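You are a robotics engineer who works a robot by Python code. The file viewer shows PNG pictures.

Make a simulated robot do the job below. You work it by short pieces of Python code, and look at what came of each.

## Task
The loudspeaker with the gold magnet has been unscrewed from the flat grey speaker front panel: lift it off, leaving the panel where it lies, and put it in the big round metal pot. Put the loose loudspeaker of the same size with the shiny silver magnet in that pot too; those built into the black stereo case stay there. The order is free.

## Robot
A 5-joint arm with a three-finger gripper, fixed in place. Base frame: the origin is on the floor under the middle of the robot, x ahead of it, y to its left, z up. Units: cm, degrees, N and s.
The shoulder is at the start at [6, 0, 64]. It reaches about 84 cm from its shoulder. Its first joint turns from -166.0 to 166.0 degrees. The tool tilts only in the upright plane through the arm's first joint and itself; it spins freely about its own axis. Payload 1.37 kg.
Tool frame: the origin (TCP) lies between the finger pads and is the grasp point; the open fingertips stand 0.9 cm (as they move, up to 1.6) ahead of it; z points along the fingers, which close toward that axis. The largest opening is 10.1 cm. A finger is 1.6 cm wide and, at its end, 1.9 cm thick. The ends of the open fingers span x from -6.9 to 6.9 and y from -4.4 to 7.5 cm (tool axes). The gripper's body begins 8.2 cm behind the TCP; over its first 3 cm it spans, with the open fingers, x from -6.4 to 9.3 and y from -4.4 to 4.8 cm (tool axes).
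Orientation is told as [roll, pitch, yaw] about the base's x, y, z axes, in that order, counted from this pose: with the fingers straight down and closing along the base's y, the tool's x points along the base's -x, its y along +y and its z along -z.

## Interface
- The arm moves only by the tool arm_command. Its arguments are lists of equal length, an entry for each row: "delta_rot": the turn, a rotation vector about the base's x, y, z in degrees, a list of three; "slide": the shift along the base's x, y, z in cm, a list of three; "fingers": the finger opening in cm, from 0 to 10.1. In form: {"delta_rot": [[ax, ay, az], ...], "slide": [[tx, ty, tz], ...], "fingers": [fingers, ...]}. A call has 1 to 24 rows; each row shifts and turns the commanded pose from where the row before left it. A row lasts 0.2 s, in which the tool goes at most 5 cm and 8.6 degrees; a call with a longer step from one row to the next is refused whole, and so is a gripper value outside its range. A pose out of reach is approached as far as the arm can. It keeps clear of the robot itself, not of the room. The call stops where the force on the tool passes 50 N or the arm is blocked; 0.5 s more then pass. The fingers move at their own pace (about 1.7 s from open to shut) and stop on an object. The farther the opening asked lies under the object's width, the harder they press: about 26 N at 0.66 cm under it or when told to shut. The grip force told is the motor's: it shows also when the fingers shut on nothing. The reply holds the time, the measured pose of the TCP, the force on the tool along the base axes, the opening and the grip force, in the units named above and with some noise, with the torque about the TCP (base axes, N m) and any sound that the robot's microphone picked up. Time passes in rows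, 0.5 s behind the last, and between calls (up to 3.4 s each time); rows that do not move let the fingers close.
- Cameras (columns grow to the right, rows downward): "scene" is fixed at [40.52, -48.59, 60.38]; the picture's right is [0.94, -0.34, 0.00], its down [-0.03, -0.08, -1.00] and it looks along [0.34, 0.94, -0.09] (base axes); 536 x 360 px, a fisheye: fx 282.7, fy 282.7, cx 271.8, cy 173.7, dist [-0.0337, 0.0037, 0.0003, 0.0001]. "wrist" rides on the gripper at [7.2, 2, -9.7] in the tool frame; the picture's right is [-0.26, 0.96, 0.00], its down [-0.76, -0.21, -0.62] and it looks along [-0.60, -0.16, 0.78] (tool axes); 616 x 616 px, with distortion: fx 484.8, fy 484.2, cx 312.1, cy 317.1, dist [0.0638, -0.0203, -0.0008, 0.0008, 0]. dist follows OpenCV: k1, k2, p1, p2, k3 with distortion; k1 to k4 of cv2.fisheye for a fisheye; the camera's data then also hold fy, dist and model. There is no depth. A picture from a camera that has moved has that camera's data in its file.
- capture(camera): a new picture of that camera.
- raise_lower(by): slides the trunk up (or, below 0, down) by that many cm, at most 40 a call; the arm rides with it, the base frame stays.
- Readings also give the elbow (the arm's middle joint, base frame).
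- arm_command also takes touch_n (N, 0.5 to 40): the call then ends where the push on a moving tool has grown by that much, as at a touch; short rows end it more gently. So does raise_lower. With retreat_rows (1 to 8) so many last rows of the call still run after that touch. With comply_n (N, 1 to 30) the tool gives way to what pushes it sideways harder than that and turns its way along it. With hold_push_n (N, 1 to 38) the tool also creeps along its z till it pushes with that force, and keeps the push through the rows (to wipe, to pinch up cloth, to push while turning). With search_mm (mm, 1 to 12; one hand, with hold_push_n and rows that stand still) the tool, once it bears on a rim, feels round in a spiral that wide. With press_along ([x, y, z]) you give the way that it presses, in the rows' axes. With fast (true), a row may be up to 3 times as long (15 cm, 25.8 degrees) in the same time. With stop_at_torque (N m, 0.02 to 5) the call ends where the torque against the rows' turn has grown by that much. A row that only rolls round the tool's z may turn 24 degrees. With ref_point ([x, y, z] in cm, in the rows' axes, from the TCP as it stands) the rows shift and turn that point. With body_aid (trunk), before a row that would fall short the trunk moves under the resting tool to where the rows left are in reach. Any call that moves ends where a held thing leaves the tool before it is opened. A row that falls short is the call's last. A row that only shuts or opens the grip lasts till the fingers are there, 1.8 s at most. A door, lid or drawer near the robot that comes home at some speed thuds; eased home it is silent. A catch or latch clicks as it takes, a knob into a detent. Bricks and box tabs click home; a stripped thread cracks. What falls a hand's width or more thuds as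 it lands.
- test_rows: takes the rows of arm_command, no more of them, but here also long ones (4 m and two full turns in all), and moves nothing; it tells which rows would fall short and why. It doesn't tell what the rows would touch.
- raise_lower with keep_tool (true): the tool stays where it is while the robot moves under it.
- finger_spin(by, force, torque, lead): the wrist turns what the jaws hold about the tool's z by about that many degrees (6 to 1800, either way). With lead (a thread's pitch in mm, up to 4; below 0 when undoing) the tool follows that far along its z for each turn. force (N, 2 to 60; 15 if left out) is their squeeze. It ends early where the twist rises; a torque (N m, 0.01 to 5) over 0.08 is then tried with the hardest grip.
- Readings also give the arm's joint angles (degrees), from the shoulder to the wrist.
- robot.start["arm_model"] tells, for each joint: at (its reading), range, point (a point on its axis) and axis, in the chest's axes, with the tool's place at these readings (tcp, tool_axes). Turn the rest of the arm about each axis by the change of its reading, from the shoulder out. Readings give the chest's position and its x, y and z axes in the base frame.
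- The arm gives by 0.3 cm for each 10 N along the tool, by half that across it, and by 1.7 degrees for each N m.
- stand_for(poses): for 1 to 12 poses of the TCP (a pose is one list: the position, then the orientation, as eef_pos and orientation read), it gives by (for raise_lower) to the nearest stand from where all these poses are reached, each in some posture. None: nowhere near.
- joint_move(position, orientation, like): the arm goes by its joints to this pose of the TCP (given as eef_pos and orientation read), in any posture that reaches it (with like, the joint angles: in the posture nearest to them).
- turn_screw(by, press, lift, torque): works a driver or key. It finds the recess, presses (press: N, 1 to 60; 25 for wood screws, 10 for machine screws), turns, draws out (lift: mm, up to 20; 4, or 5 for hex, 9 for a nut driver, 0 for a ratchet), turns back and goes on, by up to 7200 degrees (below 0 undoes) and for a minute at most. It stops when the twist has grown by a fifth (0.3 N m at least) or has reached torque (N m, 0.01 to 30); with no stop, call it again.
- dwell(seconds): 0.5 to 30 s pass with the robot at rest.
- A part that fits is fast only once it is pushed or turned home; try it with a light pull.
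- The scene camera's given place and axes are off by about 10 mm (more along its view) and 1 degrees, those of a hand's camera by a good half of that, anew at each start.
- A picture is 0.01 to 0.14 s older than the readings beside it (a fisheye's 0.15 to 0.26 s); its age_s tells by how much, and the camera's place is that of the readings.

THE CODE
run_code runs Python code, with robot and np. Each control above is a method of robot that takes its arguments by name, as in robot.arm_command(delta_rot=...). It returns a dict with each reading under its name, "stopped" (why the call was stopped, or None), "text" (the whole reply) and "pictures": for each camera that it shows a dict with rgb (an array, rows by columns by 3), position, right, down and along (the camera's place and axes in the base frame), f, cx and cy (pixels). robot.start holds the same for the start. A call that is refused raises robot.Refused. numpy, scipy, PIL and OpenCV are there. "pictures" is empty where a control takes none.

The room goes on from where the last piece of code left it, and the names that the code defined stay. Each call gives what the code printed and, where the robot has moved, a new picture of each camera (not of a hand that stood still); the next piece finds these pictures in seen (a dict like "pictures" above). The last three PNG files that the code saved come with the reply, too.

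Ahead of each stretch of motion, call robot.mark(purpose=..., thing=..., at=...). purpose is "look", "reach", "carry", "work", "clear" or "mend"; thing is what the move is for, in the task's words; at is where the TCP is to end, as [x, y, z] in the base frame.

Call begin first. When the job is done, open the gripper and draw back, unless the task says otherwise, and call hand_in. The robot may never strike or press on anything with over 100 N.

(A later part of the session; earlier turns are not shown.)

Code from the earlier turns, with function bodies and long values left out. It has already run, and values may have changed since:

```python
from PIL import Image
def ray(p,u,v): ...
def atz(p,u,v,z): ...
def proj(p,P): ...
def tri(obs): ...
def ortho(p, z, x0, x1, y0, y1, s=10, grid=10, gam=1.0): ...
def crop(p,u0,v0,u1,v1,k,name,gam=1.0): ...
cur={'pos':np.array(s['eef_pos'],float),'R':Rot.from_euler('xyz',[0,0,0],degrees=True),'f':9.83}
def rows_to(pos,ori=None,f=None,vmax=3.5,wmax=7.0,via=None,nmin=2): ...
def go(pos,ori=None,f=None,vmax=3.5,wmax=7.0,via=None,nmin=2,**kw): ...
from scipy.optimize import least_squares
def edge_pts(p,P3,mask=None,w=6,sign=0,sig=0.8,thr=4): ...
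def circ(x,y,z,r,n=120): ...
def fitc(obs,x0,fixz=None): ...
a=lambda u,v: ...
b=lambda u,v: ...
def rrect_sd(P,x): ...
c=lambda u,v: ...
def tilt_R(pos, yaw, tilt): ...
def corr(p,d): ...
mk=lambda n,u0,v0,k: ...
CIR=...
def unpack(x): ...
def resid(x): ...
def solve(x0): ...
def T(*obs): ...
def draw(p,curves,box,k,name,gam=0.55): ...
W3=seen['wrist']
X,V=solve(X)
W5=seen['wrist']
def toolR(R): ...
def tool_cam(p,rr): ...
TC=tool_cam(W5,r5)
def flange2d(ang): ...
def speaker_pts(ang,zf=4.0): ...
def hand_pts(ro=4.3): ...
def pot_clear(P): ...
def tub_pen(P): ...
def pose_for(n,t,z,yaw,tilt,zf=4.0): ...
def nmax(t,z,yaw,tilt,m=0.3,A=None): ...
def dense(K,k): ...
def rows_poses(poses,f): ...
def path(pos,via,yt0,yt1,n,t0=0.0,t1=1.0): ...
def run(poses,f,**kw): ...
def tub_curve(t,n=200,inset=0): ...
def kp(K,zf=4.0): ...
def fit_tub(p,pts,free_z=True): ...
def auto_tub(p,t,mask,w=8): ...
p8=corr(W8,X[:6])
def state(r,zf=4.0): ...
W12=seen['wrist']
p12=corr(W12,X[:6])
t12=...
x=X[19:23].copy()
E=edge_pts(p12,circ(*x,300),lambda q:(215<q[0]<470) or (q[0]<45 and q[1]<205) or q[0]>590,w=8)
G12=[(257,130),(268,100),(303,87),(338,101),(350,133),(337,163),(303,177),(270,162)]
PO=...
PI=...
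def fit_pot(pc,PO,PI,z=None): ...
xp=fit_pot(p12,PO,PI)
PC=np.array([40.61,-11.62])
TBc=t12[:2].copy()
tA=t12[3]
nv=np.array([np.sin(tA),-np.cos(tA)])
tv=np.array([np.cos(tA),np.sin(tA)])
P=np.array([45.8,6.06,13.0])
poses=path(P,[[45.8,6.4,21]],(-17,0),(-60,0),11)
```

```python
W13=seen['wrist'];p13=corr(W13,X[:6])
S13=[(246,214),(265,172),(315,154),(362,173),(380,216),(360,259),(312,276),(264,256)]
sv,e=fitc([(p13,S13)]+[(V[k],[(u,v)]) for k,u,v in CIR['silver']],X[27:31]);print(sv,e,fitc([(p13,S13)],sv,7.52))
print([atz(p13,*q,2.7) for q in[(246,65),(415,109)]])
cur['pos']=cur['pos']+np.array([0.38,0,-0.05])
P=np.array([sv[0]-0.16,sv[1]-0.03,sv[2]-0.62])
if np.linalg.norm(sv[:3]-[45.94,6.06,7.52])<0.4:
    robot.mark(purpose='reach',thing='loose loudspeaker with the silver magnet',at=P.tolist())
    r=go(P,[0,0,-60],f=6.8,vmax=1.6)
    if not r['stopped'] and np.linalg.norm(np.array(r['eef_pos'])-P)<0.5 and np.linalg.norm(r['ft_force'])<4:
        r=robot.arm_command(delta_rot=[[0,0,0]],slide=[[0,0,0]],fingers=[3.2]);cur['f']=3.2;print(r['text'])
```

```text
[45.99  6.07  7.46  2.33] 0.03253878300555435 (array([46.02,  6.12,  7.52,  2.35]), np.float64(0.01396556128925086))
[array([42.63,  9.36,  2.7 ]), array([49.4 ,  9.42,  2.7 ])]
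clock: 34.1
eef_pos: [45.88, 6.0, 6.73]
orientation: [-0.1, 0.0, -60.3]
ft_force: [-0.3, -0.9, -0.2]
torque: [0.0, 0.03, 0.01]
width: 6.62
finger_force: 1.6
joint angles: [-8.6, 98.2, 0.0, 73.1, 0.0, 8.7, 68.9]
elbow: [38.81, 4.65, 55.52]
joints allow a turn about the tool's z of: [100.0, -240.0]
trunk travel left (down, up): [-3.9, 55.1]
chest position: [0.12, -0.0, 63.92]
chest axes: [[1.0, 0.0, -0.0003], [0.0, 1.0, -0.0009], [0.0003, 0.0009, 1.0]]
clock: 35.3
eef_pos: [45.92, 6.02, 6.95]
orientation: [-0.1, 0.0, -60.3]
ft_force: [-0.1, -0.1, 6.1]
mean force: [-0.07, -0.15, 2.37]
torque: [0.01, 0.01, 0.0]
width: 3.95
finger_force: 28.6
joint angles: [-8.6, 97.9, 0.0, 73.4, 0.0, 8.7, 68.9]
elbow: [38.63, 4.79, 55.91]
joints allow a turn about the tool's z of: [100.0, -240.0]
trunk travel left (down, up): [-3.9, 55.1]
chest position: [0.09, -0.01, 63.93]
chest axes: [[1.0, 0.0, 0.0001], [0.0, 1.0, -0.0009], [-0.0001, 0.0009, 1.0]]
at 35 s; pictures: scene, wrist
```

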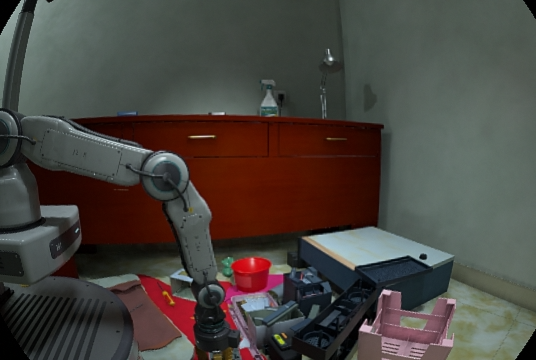

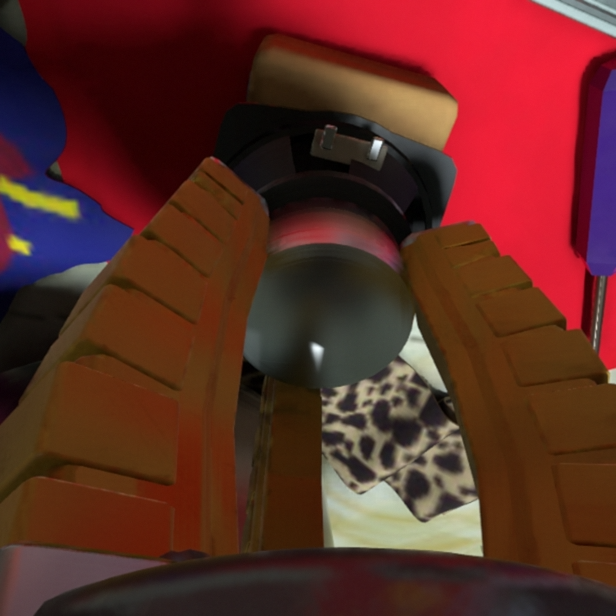

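```python
SP=speaker_pts(30.0)+[0.08,0.1,0];HP=hand_pts(4.45);ALL=np.vstack([SP,HP])
print('gold n,t',(np.array([43.03,-14.7])-PC)@nv,(np.array([43.03,-14.7])-PC)@tv,'tub',(TBc-PC)@nv,(TBc-PC)@tv)
for tilt in(0,12,20,25):
  for t,yaw in((0,-13),(0.3,-13),(0,-16)):
    out=[]
    for z in(12,11.5,11,10.5,10,9.5,9):
        n=nmax(t,z,yaw,tilt);p,R=pose_for(n,t,z,yaw,tilt);Wd=ALL@toolR(R).T+p
        out.append('z%.1f n%.2f p%.2f'%(z,n,tub_pen(Wd)[0]))
    print(t,yaw,tilt,' | '.join(out))
```

```text
gold n,t 3.870668222214559 -0.6006059552971439 tub -2.929392663977552 0.041031498329427325
0 -13 0 z12.0 n5.76 p-9.00 | z11.5 n5.73 p-9.00 | z11.0 n5.71 p-9.00 | z10.5 n5.35 p-9.00 | z10.0 n5.29 p0.04 | z9.5 n5.27 p0.12 | z9.0 n5.24 p-0.22
0.3 -13 0 z12.0 n5.65 p-9.00 | z11.5 n5.62 p-9.00 | z11.0 n5.60 p-9.00 | z10.5 n5.32 p-9.00 | z10.0 n5.27 p0.07 | z9.5 n5.24 p0.15 | z9.0 n5.21 p-0.19
0 -16 0 z12.0 n5.65 p-9.00 | z11.5 n5.62 p-9.00 | z11.0 n5.60 p-9.00 | z10.5 n5.34 p-9.00 | z10.0 n5.28 p0.06 | z9.5 n5.25 p0.13 | z9.0 n5.23 p-0.21
0 -13 12 z12.0 n5.84 p-9.00 | z11.5 n5.81 p-9.00 | z11.0 n5.79 p-9.00 | z10.5 n5.76 p-0.45 | z10.0 n5.73 p-0.50 | z9.5 n5.71 p-0.67 | z9.0 n5.69 p-0.81
0.3 -13 12 z12.0 n5.80 p-9.00 | z11.5 n5.77 p-9.00 | z11.0 n5.75 p-9.00 | z10.5 n5.72 p-0.41 | z10.0 n5.69 p-0.46 | z9.5 n5.66 p-0.63 | z9.0 n5.64 p-0.75
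0 -16 12 z12.0 n5.81 p-9.00 | z11.5 n5.79 p-9.00 | z11.0 n5.76 p-9.00 | z10.5 n5.73 p-0.43 | z10.0 n5.71 p-0.49 | z9.5 n5.68 p-0.65 | z9.0 n5.65 p-0.77
0 -13 20 z12.0 n5.92 p-9.00 | z11.5 n5.90 p-9.00 | z11.0 n5.87 p-0.70 | z10.5 n5.84 p-0.70 | z10.0 n5.81 p-0.82 | z9.5 n5.79 p-0.89 | z9.0 n5.76 p-1.00
0.3 -13 20 z12.0 n6.02 p-9.00 | z11.5 n5.99 p-9.00 | z11.0 n5.96 p-0.79 | z10.5 n5.94 p-0.79 | z10.0 n5.91 p-0.92 | z9.5 n5.88 p-0.99 | z9.0 n5.86 p-1.10
0 -16 20 z12.0 n6.02 p-9.00 | z11.5 n5.99 p-9.00 | z11.0 n5.96 p-0.79 | z10.5 n5.94 p-0.81 | z10.0 n5.91 p-0.92 | z9.5 n5.88 p-0.99 | z9.0 n5.86 p-1.10
0 -13 25 z12.0 n5.99 p-9.00 | z11.5 n5.96 p-1.01 | z11.0 n5.94 p-0.88 | z10.5 n5.91 p-0.98 | z10.0 n5.88 p-0.99 | z9.5 n5.86 p-0.97 | z9.0 n5.83 p-0.95
0.3 -13 25 z12.0 n6.09 p-9.00 | z11.5 n6.06 p-1.13 | z11.0 n6.03 p-0.97 | z10.5 n6.01 p-1.08 | z10.0 n5.98 p-1.09 | z9.5 n5.95 p-1.07 | z9.0 n5.92 p-1.05
0 -16 25 z12.0 n6.07 p-9.00 | z11.5 n6.05 p-1.07 | z11.0 n6.02 p-0.96 | z10.5 n5.99 p-1.06 | z10.0 n5.96 p-1.08 | z9.5 n5.94 p-1.06 | z9.0 n5.91 p-0.87
at 35 s; pictures: none, as the robot has not moved
```

```python
OFF=np.array([-0.08,-0.06,0.15])
K5=np.array([[5.55,0.1,12.3,-14,15],[5.55,0.1,10.0,-14,15],[5.25,0,8.9,-13.5,9],[4.9,-0.2,7.7,-13,2],[4.75,-0.3,6.8,-13,2],[4.75,-0.3,6.3,-13,2],[4.75,-0.3,5.9,-13,2],[4.75,-0.3,5.5,-13,2],[4.75,-0.3,5.1,-13,2],[4.75,-0.3,4.7,-13,2]])
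pH,RH=kp(K5[:1])[0]
c0=cur['pos']
carry=path(pH,[c0+[0,0,9],c0+[0,-0.5,14.5],[pH[0],pH[1]+1.0,21.5],pH+[0,0.1,2]],(-60,0),(-14,15),18,0.35,0.9)
# keep the spin for after the lift-off
def both_clear(P):
    rr=np.linalg.norm(P[:,:2]-PC,axis=1);o=np.hypot(np.maximum(rr-11.7,0),np.maximum(P[:,2]-12.85,0))
    return np.where(rr>11,o,pot_clear(P)).min()
yaws=-60+46*np.clip((np.arange(1,19)-2)/14,0,1);tilts=15*np.clip((np.arange(1,19)-7)/9,0,1)
carry=[(p,tilt_R(p,y_,t_)) for (p,_),y_,t_ in zip(carry,yaws,tilts)]
cl=[both_clear(ALL@toolR(R).T+p) for p,R in carry];print(np.array(cl))
tr=robot.test_rows(**rows_poses(carry,3.2))['text'];print(tr)
if min(cl)>0.45 and 'every row' in tr:
    robot.mark(purpose='carry',thing='loose loudspeaker with the silver magnet',at=pH.tolist())
    r=run(carry,3.2);state(r)
```

```text
[2.23 2.23 2.28 2.34 2.24 2.19 3.23 3.57 3.8  3.87 3.94 4.28 4.9  4.96
 3.46 1.91 0.95 0.68]
every row is in reach
stopped in row 10: the held thing left the tool; the commanded pose is now the measured one
clock: 37.8
eef_pos: [45.11, 0.07, 20.95]
orientation: [2.0, -2.7, -37.4]
ft_force: [-0.1, -0.6, 0.4]
torque: [0.02, -0.02, 0.01]
width: 3.07
finger_force: 4.1
joint angles: [-0.1, 72.9, 0.0, 105.0, 0.0, -1.2, 37.4]
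elbow: [39.06, 0.2, 70.75]
joints allow a turn about the tool's z of: [130.0, -210.0]
trunk travel left (down, up): [-3.9, 55.1]
chest position: [0.12, -0.01, 63.92]
chest axes: [[1.0, 0.0001, -0.0002], [-0.0001, 1.0, -0.0007], [0.0002, 0.0007, 1.0]]
stopped in row 10: the held thing left the tool; the commanded pose is now the measured one
cmd [ 43.69 -15.01  16.31] [ -2.06 -14.86 -13.73]
flange n,t,z [-4.51 11.77 16.96] pot clear 3.53
at 38 s; pictures: scene, wrist
```

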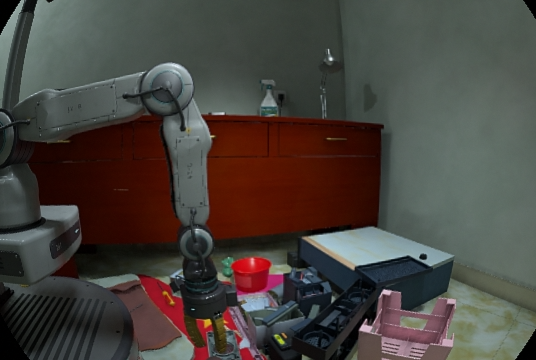

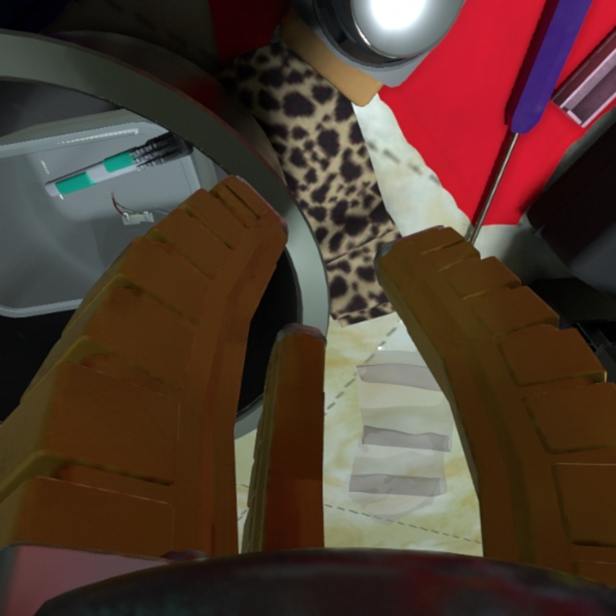

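```python
W15=seen['wrist'];p15=corr(W15,X[:6]);r15=r
F=flange2d(0)
draw(p15,[circ(*sv),np.c_[F+sv[:2],np.full(200,2.7)],tub_curve(t12),circ(PC[0],PC[1],12.8,11.69,300)],(0,0,616,440),2,'c1.png',0.6)
crop(W15,260,0,500,130,5,'c2.png',0.6)
o=np.hstack([ortho(V['W2'],2.6,38,54,-3,13,40,2,0.6),ortho(p15,2.6,38,54,-3,13,40,2,0.6)]);Image.fromarray(o).save('o1.png')
```

```text
at 38 s; pictures: c1.png, c2.png, o1.png
```

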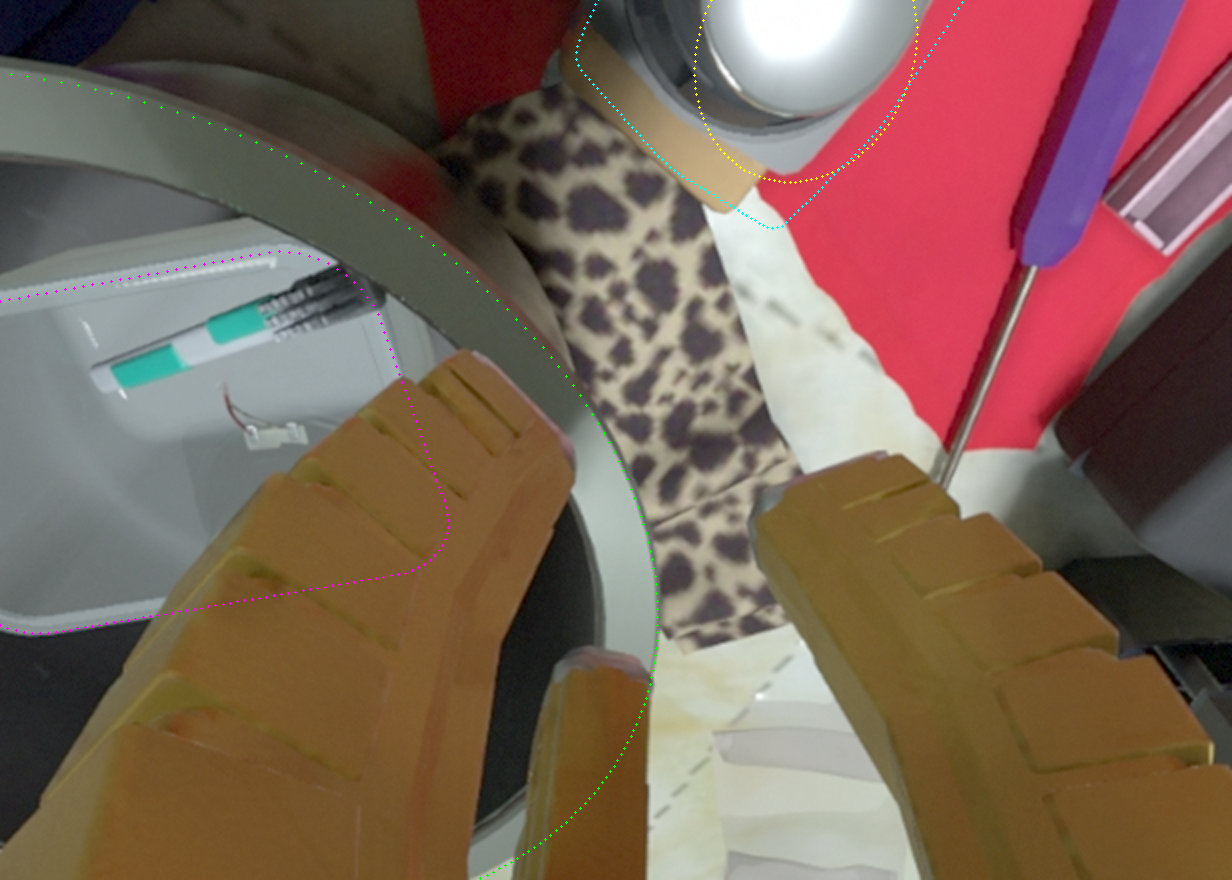

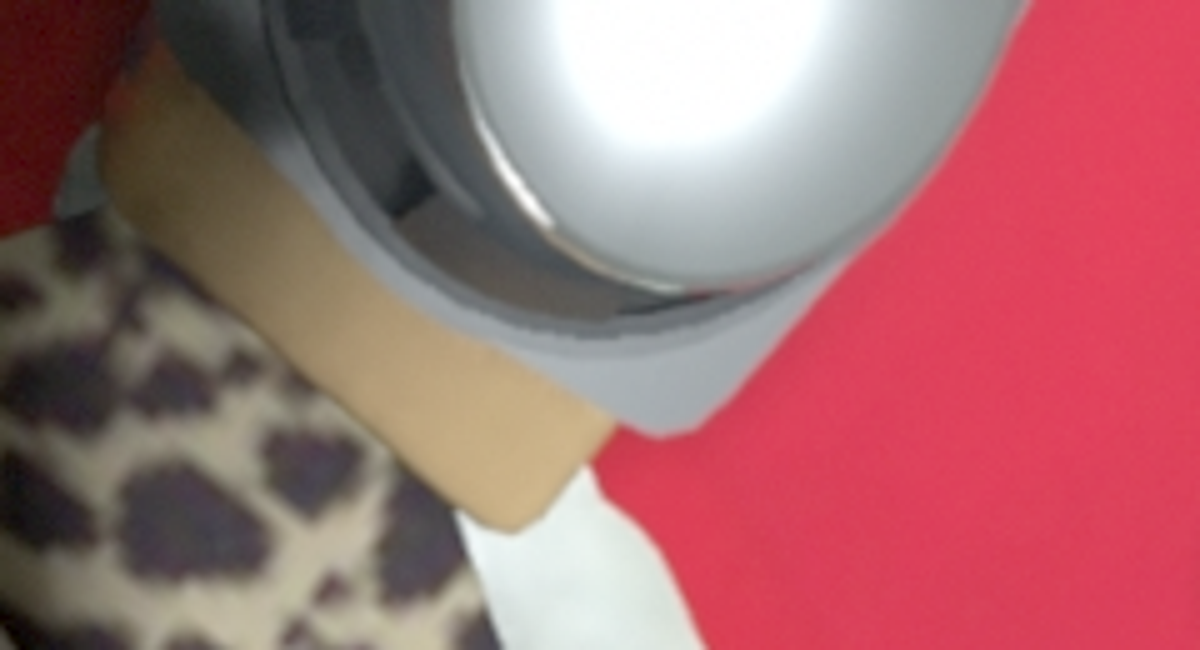

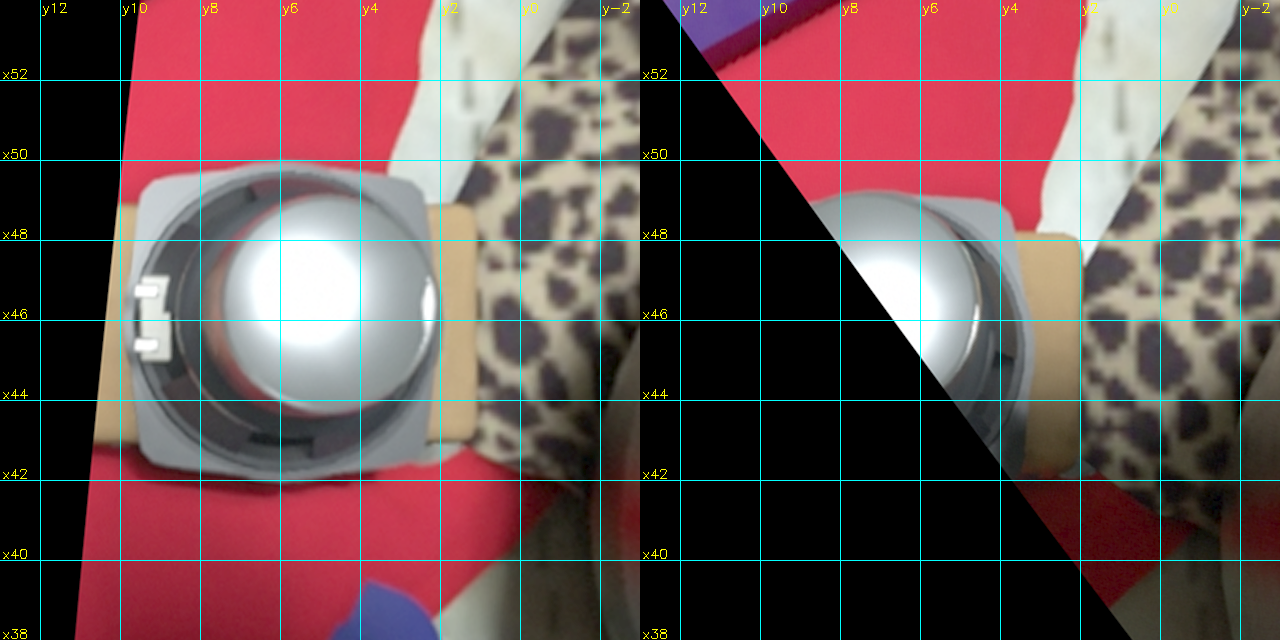

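```python
print(np.array([p for p,_ in carry[:11]]))
def on_finger(ang,side,pts):
    a_=np.radians(ang);e=np.array([np.cos(a_),np.sin(a_),0]);t=np.array([-np.sin(a_),np.cos(a_),0]);out=[]
    for u,v in pts:
        o,d=ray(TC,u,v);P=o+d*(side-o@t)/(d@t);out.append([P@e,P[2]])
    return np.array(out)
print('right finger inner edge held',on_finger(90,-0.8,[(401,247),(410,285),(432,335),(462,392),(480,470),(486,555)]))
print('right finger outer edge held',on_finger(90,-0.8,[(478,223),(515,257),(553,300),(606,372)]))
print('right finger inner edge empty 3.07',on_finger(90,-0.8,[(379,262),(410,312),(452,392),(478,470),(486,555)]))
print('right finger inner edge empty 6.6',on_finger(90,-0.8,[(448,240),(462,300),(482,375),(492,470),(494,555)]))
print('right finger inner edge empty 9.6',on_finger(90,-0.8,[(536,226),(528,280),(519,380),(511,470),(503,555)]))
crop(W5,300,150,616,460,4,'c1.png',0.55)
draw(V['W1'],[circ(*sv,60),circ(sv[0],sv[1],5.1,2.35,60),circ(sv[0],sv[1],4.5,2.9,60)],(345,205,450,310),10,'c2.png',0.7)
crop(W3,190,310,310,490,7,'c3.png',0.6)
```

```text
[[45.83  6.04  7.39]
 [45.83  6.04  8.51]
 [45.83  6.04 10.21]
 [45.83  6.04 12.48]
 [45.83  5.99 15.07]
 [45.83  5.87 17.66]
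 [45.74  4.93 19.91]
 [45.49  2.55 20.85]
 [45.22  0.   21.22]
 [44.94 -2.57 21.39]
 [44.66 -5.14 21.43]]
right finger inner edge held [[ 2.46  0.93]
 [ 2.41 -0.85]
 [ 2.54 -2.74]
 [ 2.74 -4.38]
 [ 2.61 -5.94]
 [ 2.34 -7.17]]
right finger outer edge held [[ 4.5   1.18]
 [ 4.82 -0.7 ]
 [ 4.97 -2.45]
 [ 5.01 -4.51]]
right finger inner edge empty 3.07 [[ 1.82  0.46]
 [ 2.24 -1.85]
 [ 2.57 -4.34]
 [ 2.58 -5.94]
 [ 2.34 -7.17]]
right finger inner edge empty 6.6 [[ 3.63  0.71]
 [ 3.37 -1.83]
 [ 3.16 -4.07]
 [ 2.77 -5.97]
 [ 2.43 -7.18]]
right finger inner edge empty 9.6 [[ 5.64  0.37]
 [ 4.78 -1.64]
 [ 3.71 -4.34]
 [ 3.03 -6.02]
 [ 2.54 -7.2 ]]
at 38 s; pictures: c1.png, c2.png, c3.png
```

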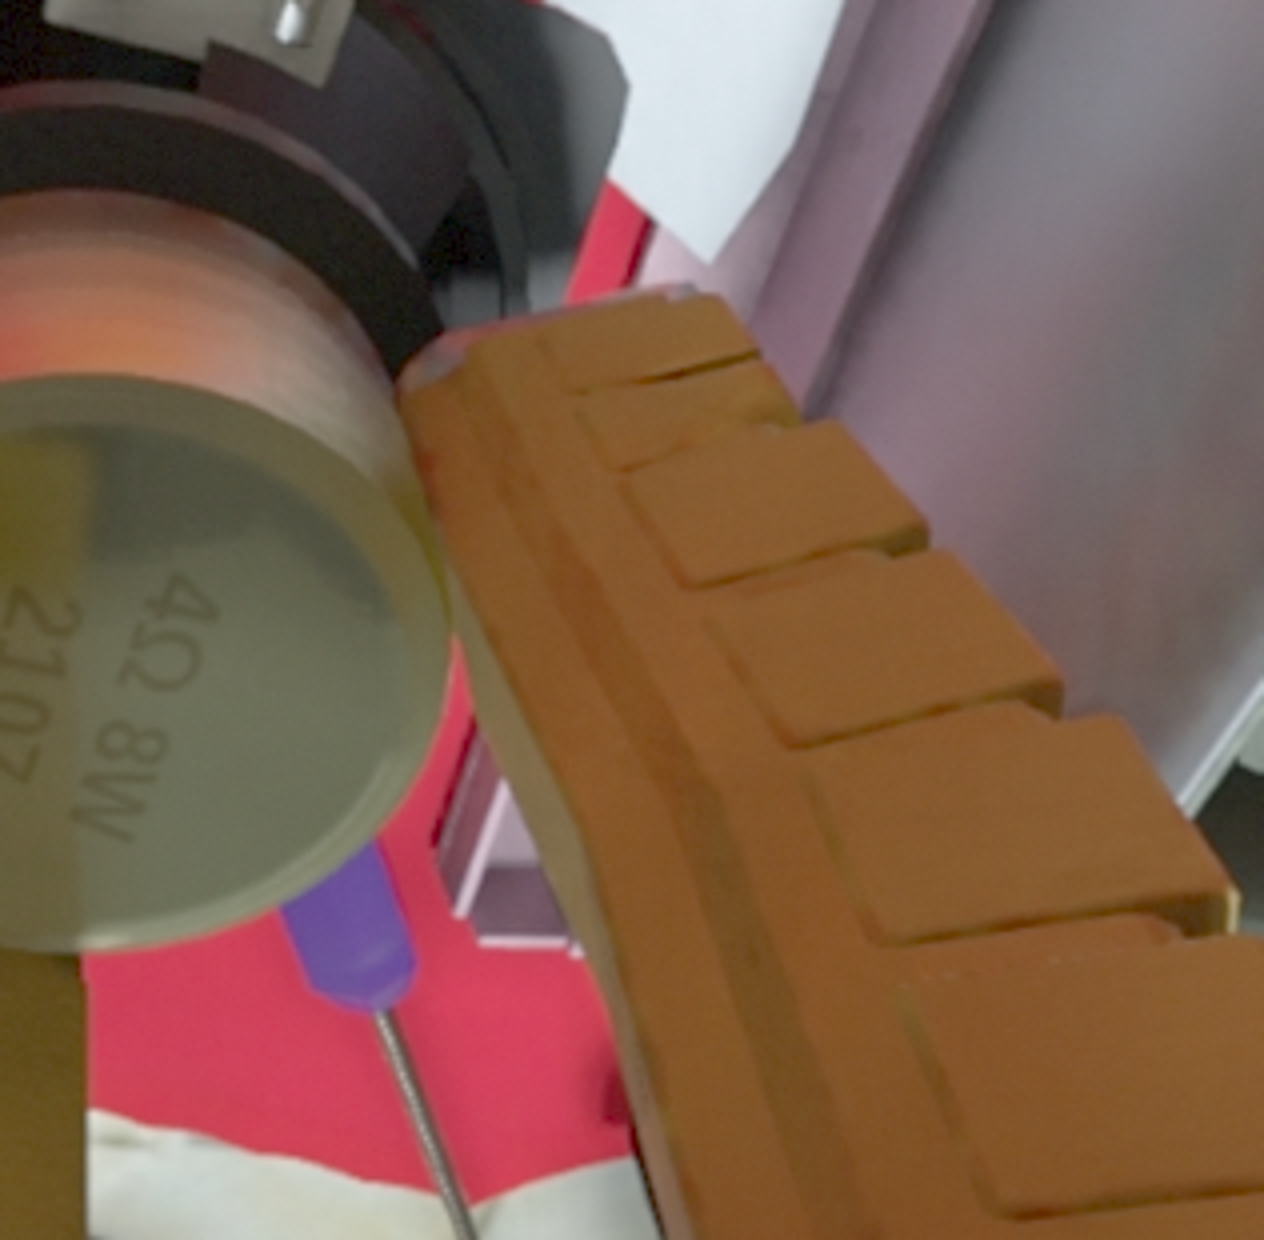

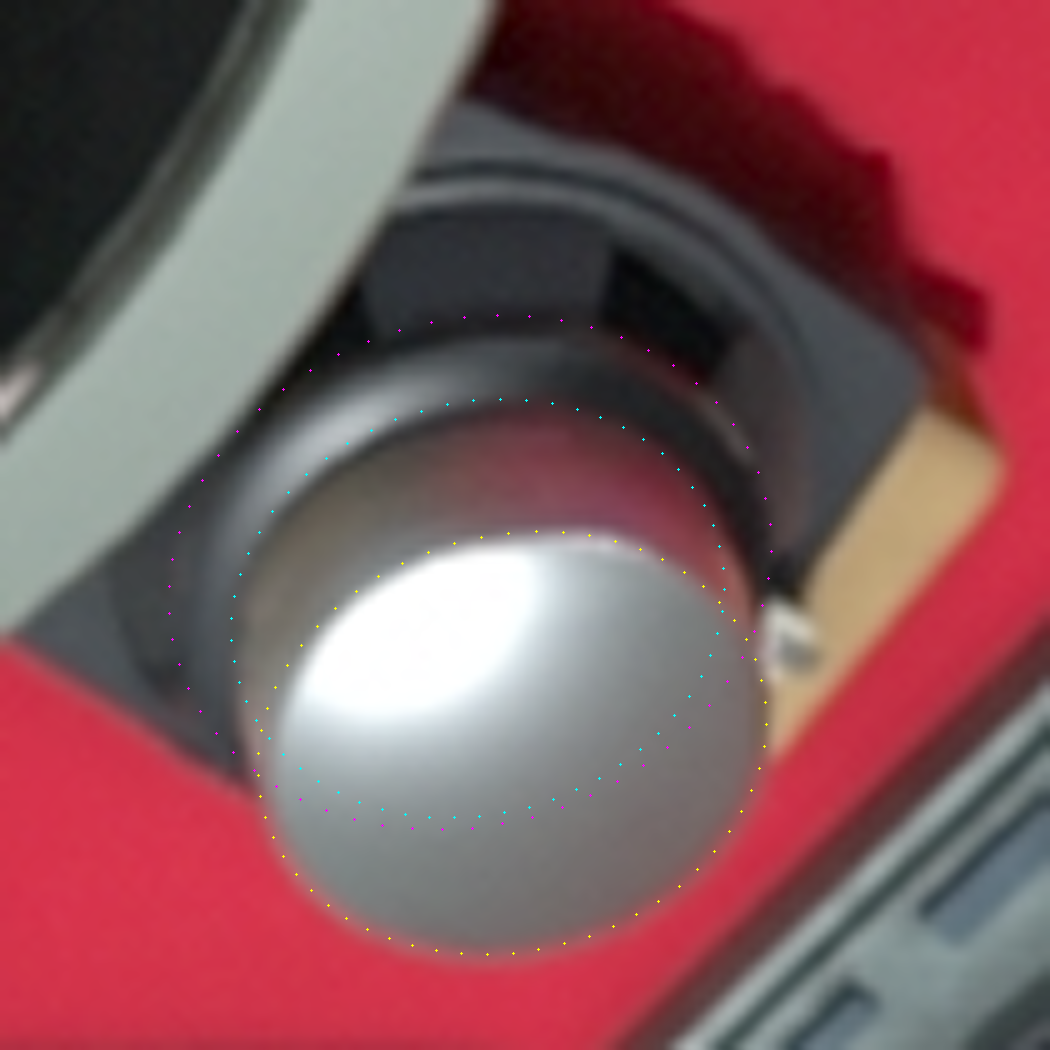

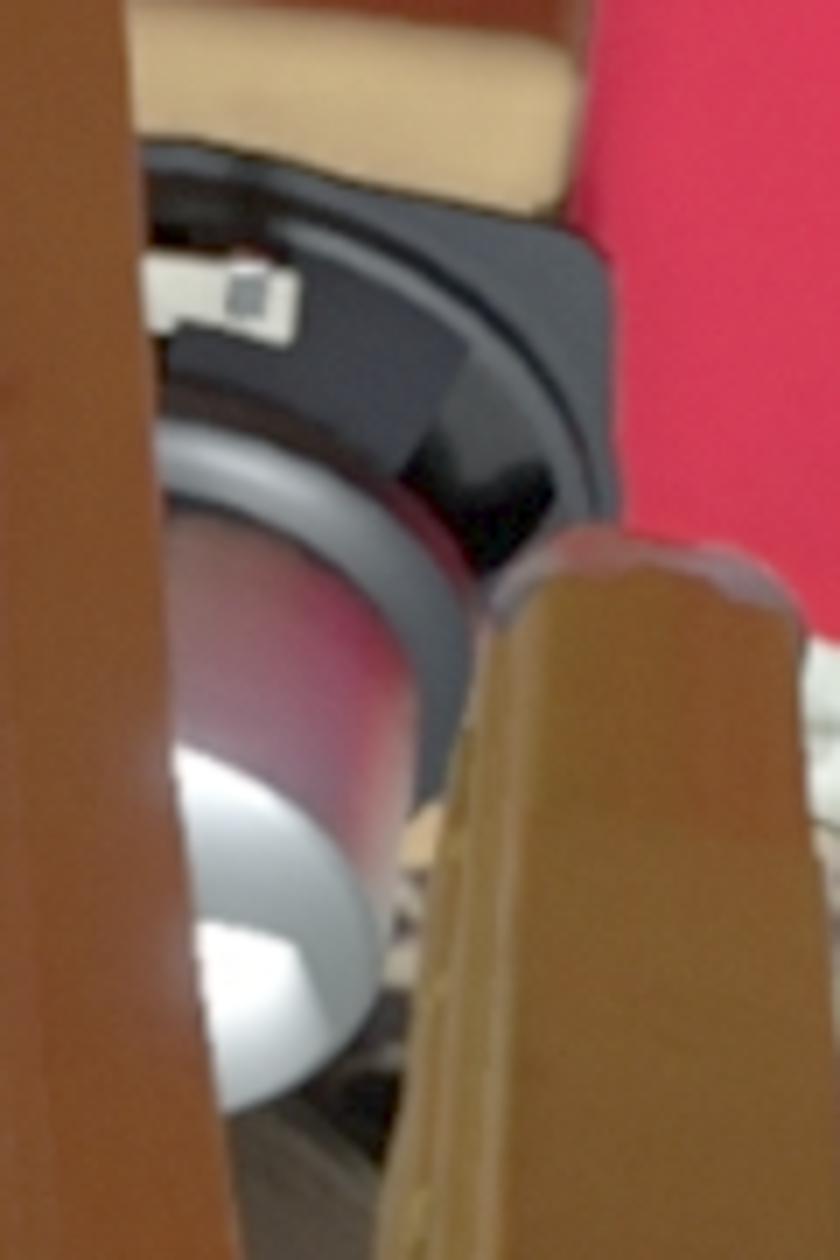

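```python
C15=[(260+u/5-.5,v/5-.5) for u,v in [(452,10),(470,125),(540,232),(680,294),(820,262),(940,165),(990,30)]]
s2,e=fitc([(p15,C15)],sv,7.46);print(s2,e)
P=np.array([s2[0]-0.1,s2[1],12.5])
poses=path(P,[[P[0],P[1]+0.2,19.5]],(-37.4,3.3),(-60,0),8)
print(np.array([both_clear(hand_pts(5.8)@toolR(R).T+p) for p,R in poses]))
robot.mark(purpose='mend',thing='loose loudspeaker with the silver magnet',at=P.tolist())
r=run(poses,6.8)
W16=robot.capture(camera='wrist')['pictures']['wrist'];p16=corr(W16,X[:6])
draw(p16,[circ(*s2,60),np.c_[F+s2[:2],np.full(200,2.7)]],(190,0,490,300),4,'c1.png',0.6)
```

```text
[45.26  7.03  7.46  2.26] 0.0155981136130392
[6.2  6.14 5.64 4.71 3.3  1.95 1.73 1.69]
None
clock: 39.8
eef_pos: [45.01, 7.06, 12.45]
orientation: [0.0, -0.1, -60.1]
ft_force: [-0.1, -0.5, 0.0]
torque: [-0.02, 0.02, -0.04]
width: 6.69
finger_force: 2.3
joint angles: [-10.1, 87.6, 0.0, 87.5, 0.0, 4.9, 70.1]
elbow: [39.34, 5.71, 61.97]
joints allow a turn about the tool's z of: [100.0, -240.0]
trunk travel left (down, up): [-3.9, 55.1]
chest position: [0.12, -0.0, 63.92]
chest axes: [[1.0, 0.0, -0.0003], [0.0, 1.0, -0.0009], [0.0003, 0.0009, 1.0]]
cmd [45.16  7.03 12.5 ] [  0.   0. -60.]
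at 40 s; pictures: scene, wrist, c1.png
```

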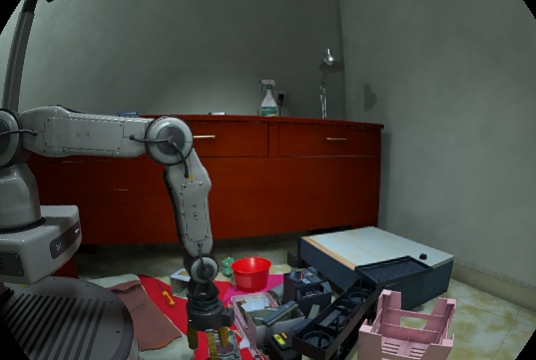

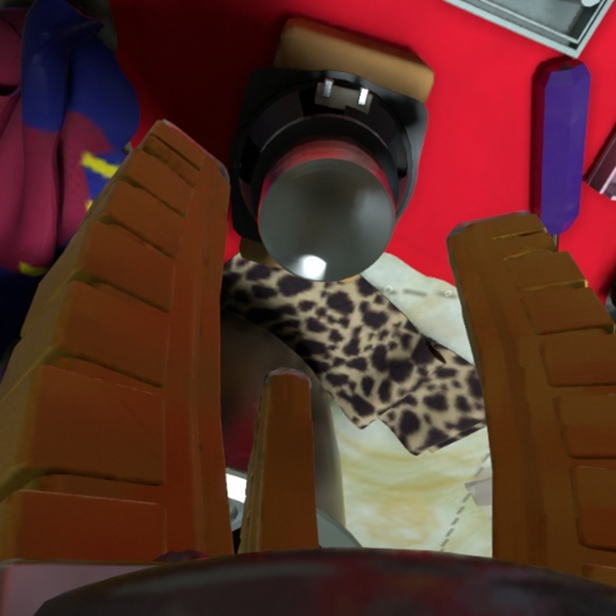

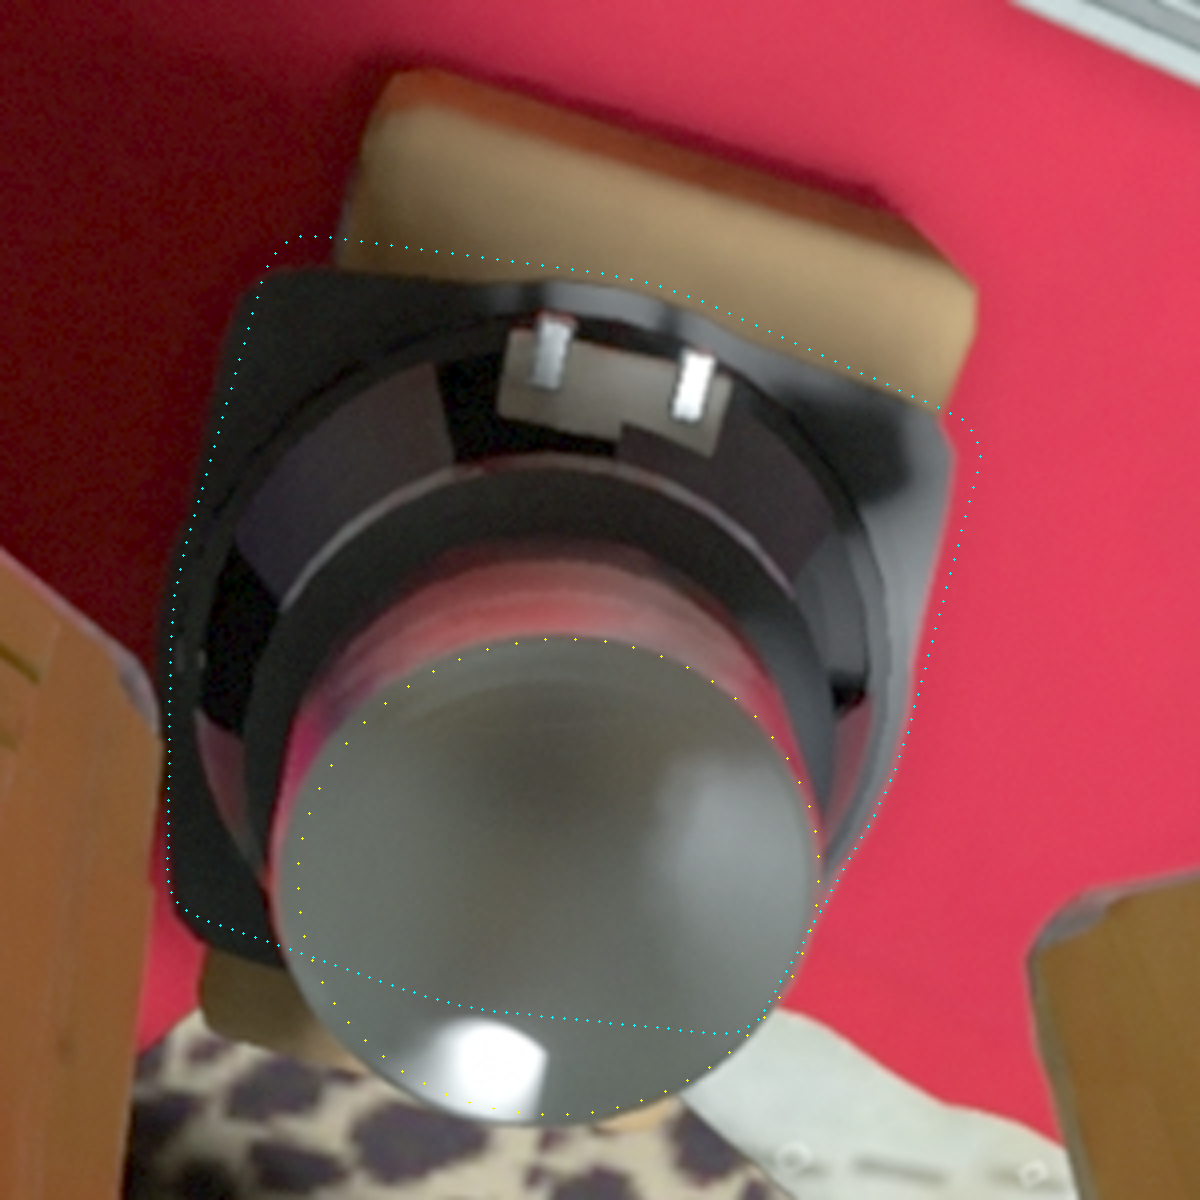

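```python
k4=lambda L_:[(190+u/4-.5,v/4-.5) for u,v in L_]
s3,e=fitc([(p16,k4([(278,880),(355,712),(560,635),(745,712),(818,880),(740,1055),(545,1126),(350,1052)]))],s2,7.48);print(s3,e)
c1_,c2_=[atz(p16,*q,2.7) for q in k4([(258,275),(945,425)])];ang=np.degrees(np.arctan2(*(c2_-c1_)[1::-1]));print(c1_,c2_,ang)
P=np.array([s3[0]+0.1,s3[1]-0.02,6.6]);yw=-60+ang
robot.mark(purpose='mend',thing='loose loudspeaker with the silver magnet',at=P.tolist())
r=go(P,[0,0,yw],f=6.8,vmax=1.6)
if not r['stopped'] and np.linalg.norm(np.array(r['eef_pos'])-P)<0.5 and np.linalg.norm(r['ft_force'])<4:
    r=robot.arm_command(delta_rot=[[0,0,0]],slide=[[0,0,0]],fingers=[0]);cur['f']=0;print(r['text'])
    W17=robot.capture(camera='wrist')['pictures']['wrist'];crop(W17,0,0,616,616,1,'c1.png')
    robot.mark(purpose='carry',thing='loose loudspeaker with the silver magnet',at=(P+[0,0,3]).tolist())
    r=go(P+[0,0,3],f=0,vmax=1.0)
```

```text
[45.18  6.97  7.48  2.35] 0.005648376025226387
[41.64 10.15  2.7 ] [48.34 10.49  2.7 ] 2.957716639056864
clock: 41.2
eef_pos: [45.37, 6.98, 6.67]
orientation: [-0.4, 0.1, -57.2]
ft_force: [-0.5, 0.7, 0.4]
torque: [-0.01, -0.02, -0.02]
width: 6.69
finger_force: 2.8
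joint angles: [-10.0, 98.2, 0.0, 73.7, 0.0, 8.4, 67.2]
elbow: [38.27, 5.5, 55.63]
joints allow a turn about the tool's z of: [100.0, -240.0]
trunk travel left (down, up): [-3.9, 55.1]
chest position: [0.12, -0.0, 63.92]
chest axes: [[1.0, 0.0, -0.0003], [0.0, 1.0, -0.0009], [0.0003, 0.0009, 1.0]]
clock: 42.8
eef_pos: [45.46, 7.02, 6.99]
orientation: [0.1, 0.0, -57.2]
ft_force: [-0.2, -2.0, 8.3]
mean force: [0.07, -0.51, 4.32]
torque: [-0.08, -0.05, 0.03]
width: 3.92
finger_force: 28.6
joint angles: [-10.0, 97.7, 0.0, 74.5, 0.0, 7.6, 67.2]
elbow: [38.44, 5.84, 55.96]
joints allow a turn about the tool's z of: [100.0, -240.0]
trunk travel left (down, up): [-3.9, 55.1]
chest position: [0.09, -0.01, 63.93]
chest axes: [[1.0, -0.0001, 0.0002], [0.0001, 1.0, -0.0009], [-0.0002, 0.0009, 1.0]]
clock: 44.0
eef_pos: [45.37, 6.94, 9.64]
orientation: [0.0, 0.0, -57.2]
ft_force: [-0.5, 0.5, -2.5]
torque: [0.03, -0.03, 0.0]
width: 3.9
finger_force: 27.3
joint angles: [-10.0, 92.7, 0.0, 80.9, 0.0, 6.2, 67.2]
elbow: [38.82, 5.78, 59.04]
joints allow a turn about the tool's z of: [100.0, -240.0]
trunk travel left (down, up): [-3.9, 55.1]
chest position: [0.12, -0.0, 63.92]
chest axes: [[1.0, 0.0, -0.0004], [0.0, 1.0, -0.0009], [0.0004, 0.0009, 1.0]]
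at 44 s; pictures: scene, wrist, c1.png
```

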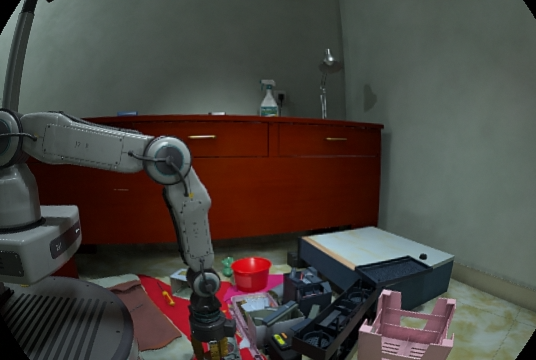

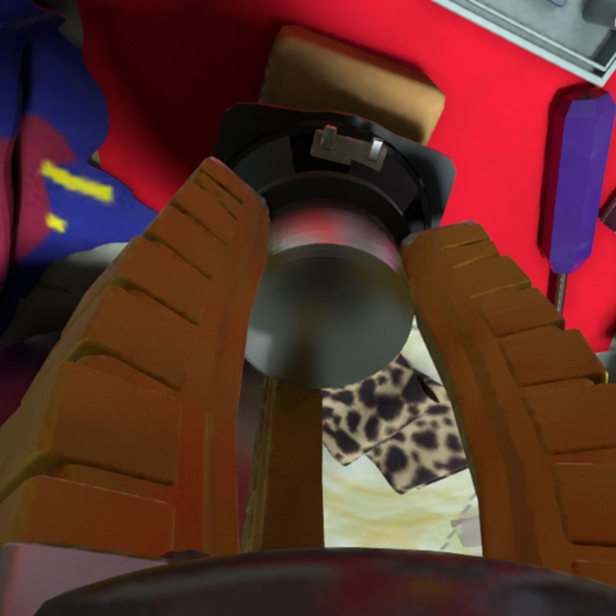

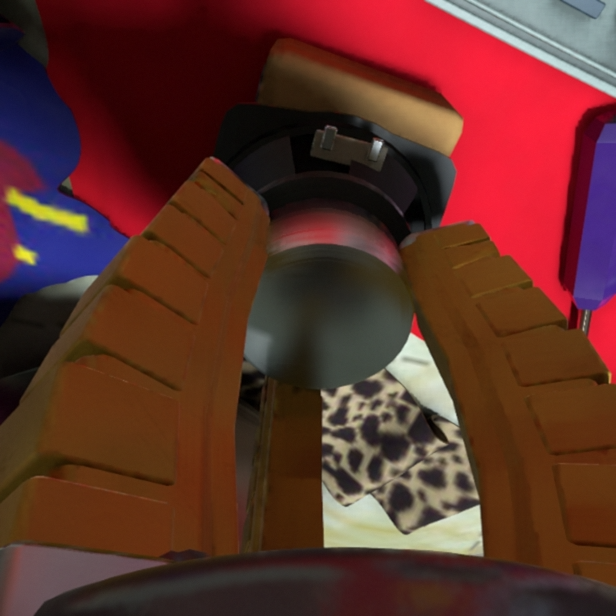

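```python
c0=cur['pos'].copy()
P=c0+[0,-0.6,10.0]
poses=path(P,[c0+[0,0,8]],(yw,0),(-48,0),14,0,1)
robot.mark(purpose='carry',thing='loose loudspeaker with the silver magnet',at=P.tolist())
r=run(poses,0,touch_n=5)
```

```text
None
clock: 48.5
eef_pos: [45.2, 6.07, 19.57]
orientation: [-0.2, 0.1, -48.1]
ft_force: [0.5, 0.3, -2.7]
torque: [-0.01, -0.01, -0.01]
width: 3.9
finger_force: 26.7
joint angles: [-9.1, 75.7, 0.0, 98.3, 0.0, 6.1, 57.3]
elbow: [39.28, 5.05, 68.96]
joints allow a turn about the tool's z of: [110.0, -230.0]
trunk travel left (down, up): [-3.9, 55.1]
chest position: [0.12, -0.0, 63.92]
chest axes: [[1.0, 0.0, -0.0004], [0.0, 1.0, -0.0009], [0.0004, 0.0009, 1.0]]
cmd [45.28  6.35 19.6 ] [  0.   0. -48.]
at 49 s; pictures: scene, wrist
```

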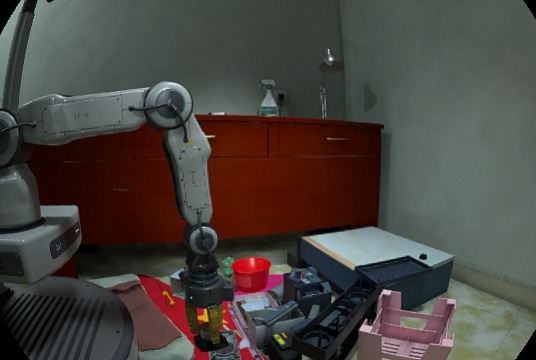

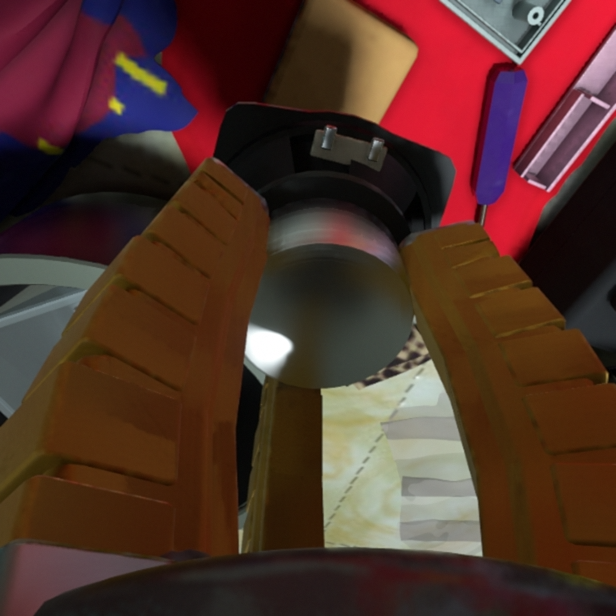

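```python
OFF=np.array([0.0,0.05,0.05])
pH,RH=kp(K5[:1])[0]
carry=path(pH,[[45.1,3,20.2],[pH[0],pH[1]+0.6,19.8],pH+[0,0.1,1.5]],(-48,0),(-14,15),15,0.2,0.9)
cl=[both_clear(ALL@toolR(R).T+p) for p,R in carry];print(np.array(cl))
tr=robot.test_rows(**rows_poses(carry,0))['text'];print(tr)
if min(cl)>0.45 and 'every row' in tr:
    robot.mark(purpose='carry',thing='loose loudspeaker with the silver magnet',at=pH.tolist())
    r=run(carry,0);state(r)
    W18=robot.capture(camera='wrist')['pictures']['wrist']
    draw(corr(W18,X[:6]),[tub_curve(t12),circ(PC[0],PC[1],12.8,11.69,400),circ(PC[0],PC[1],12.8,10.34,400)],(0,0,616,440),2,'c1.png',0.6)
```

```text
[3.45 3.15 2.83 2.86 2.75 2.62 2.54 2.67 3.12 3.7  3.85 3.04 1.67 0.91
 0.73]
every row is in reach
None
clock: 52.0
eef_pos: [43.73, -14.98, 16.27]
orientation: [-2.1, -14.7, -13.7]
ft_force: [-0.1, 0.1, -1.9]
torque: [0.0, 0.02, 0.0]
width: 3.9
finger_force: 27.5
joint angles: [21.6, 81.5, 0.0, 104.7, 0.0, -21.0, -7.7]
elbow: [37.71, -12.42, 65.31]
joints allow a turn about the tool's z of: [180.0, -160.0]
trunk travel left (down, up): [-3.9, 55.1]
chest position: [0.12, -0.05, 63.92]
chest axes: [[1.0, 0.0, -0.0002], [0.0, 1.0, -0.0002], [0.0002, 0.0002, 1.0]]
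cmd [ 43.77 -14.9   16.21] [ -2.02 -14.87 -13.74]
flange n,t,z [ 5.53  0.04 12.4 ] pot clear 0.69
at 52 s; pictures: scene, wrist, c1.png
```

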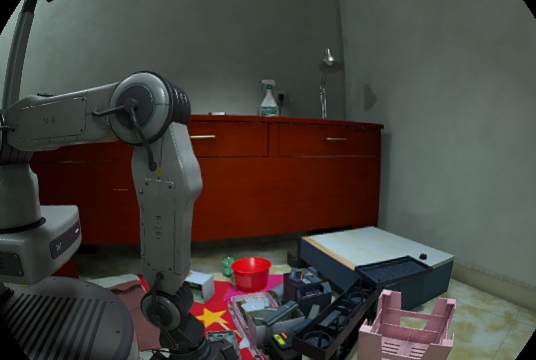

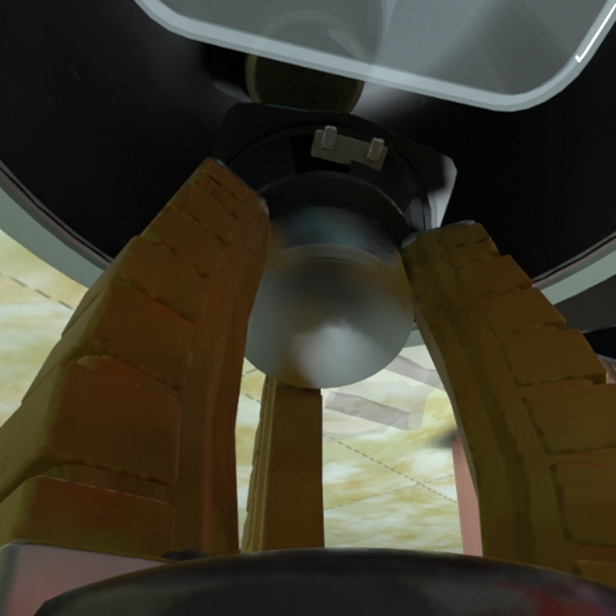

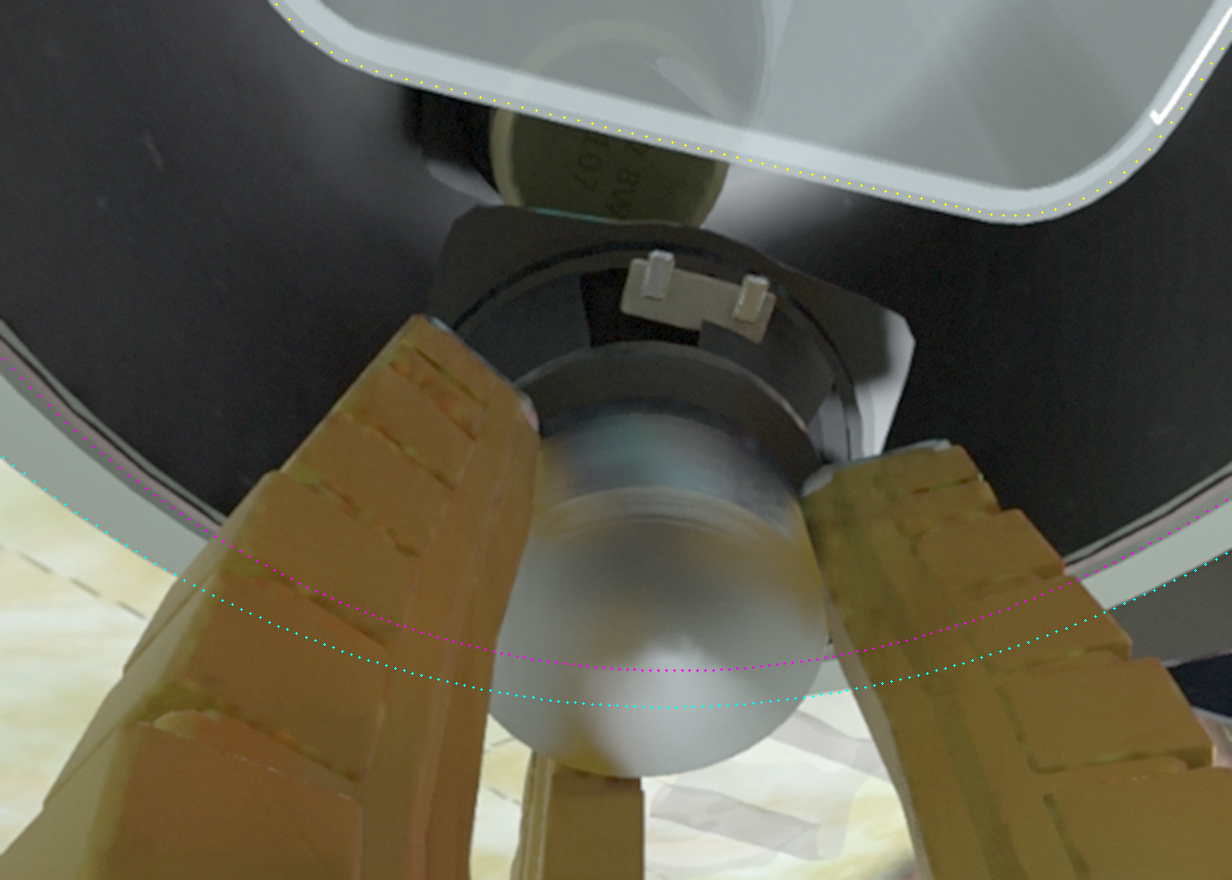

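```python
K5=np.array([[5.55,0.1,12.3,-14,15],[5.55,0.1,10.0,-14,15],[5.15,0,8.9,-13.5,9],[4.8,-0.2,7.7,-13,3],[4.65,-0.3,6.8,-13,3],[4.65,-0.3,6.3,-13,3],[4.65,-0.3,5.9,-13,3],[4.65,-0.3,5.5,-13,3],[4.65,-0.3,5.1,-13,3],[4.65,-0.3,4.7,-13,3]])
poses=kp(dense(K5,2)[1:])
robot.mark(purpose='carry',thing='loose loudspeaker with the silver magnet',at=(poses[-1][0]+[0,0,1.2]).tolist())
r=run(poses,0,touch_n=4);state(r)
```

```text
stopped in row 18: the force on the tool changed by as much as was asked; the commanded pose now lies on the row's line, as far along as the tool got
clock: 56.6
eef_pos: [43.51, -14.94, 9.39]
orientation: [-0.4, -3.1, -13.2]
ft_force: [0.4, -0.7, -1.0]
torque: [0.01, -0.01, 0.01]
width: 3.9
finger_force: 27.2
joint angles: [21.6, 92.9, 0.0, 82.5, 0.0, 1.5, -8.4]
elbow: [37.45, -12.29, 58.99]
joints allow a turn about the tool's z of: [180.0, -160.0]
trunk travel left (down, up): [-3.9, 55.1]
chest position: [0.12, -0.05, 63.92]
chest axes: [[1.0, 0.0, -0.0003], [0.0, 1.0, -0.0002], [0.0003, 0.0002, 1.0]]
stopped in row 18: the force on the tool changed by as much as was asked; the commanded pose now lies on the row's line, as far along as the tool got
cmd [ 43.61 -14.88   8.74] [ -0.45  -2.97 -12.99]
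flange n,t,z [ 4.59 -0.37  5.4 ] pot clear 0.87
at 57 s; pictures: scene, wrist
```

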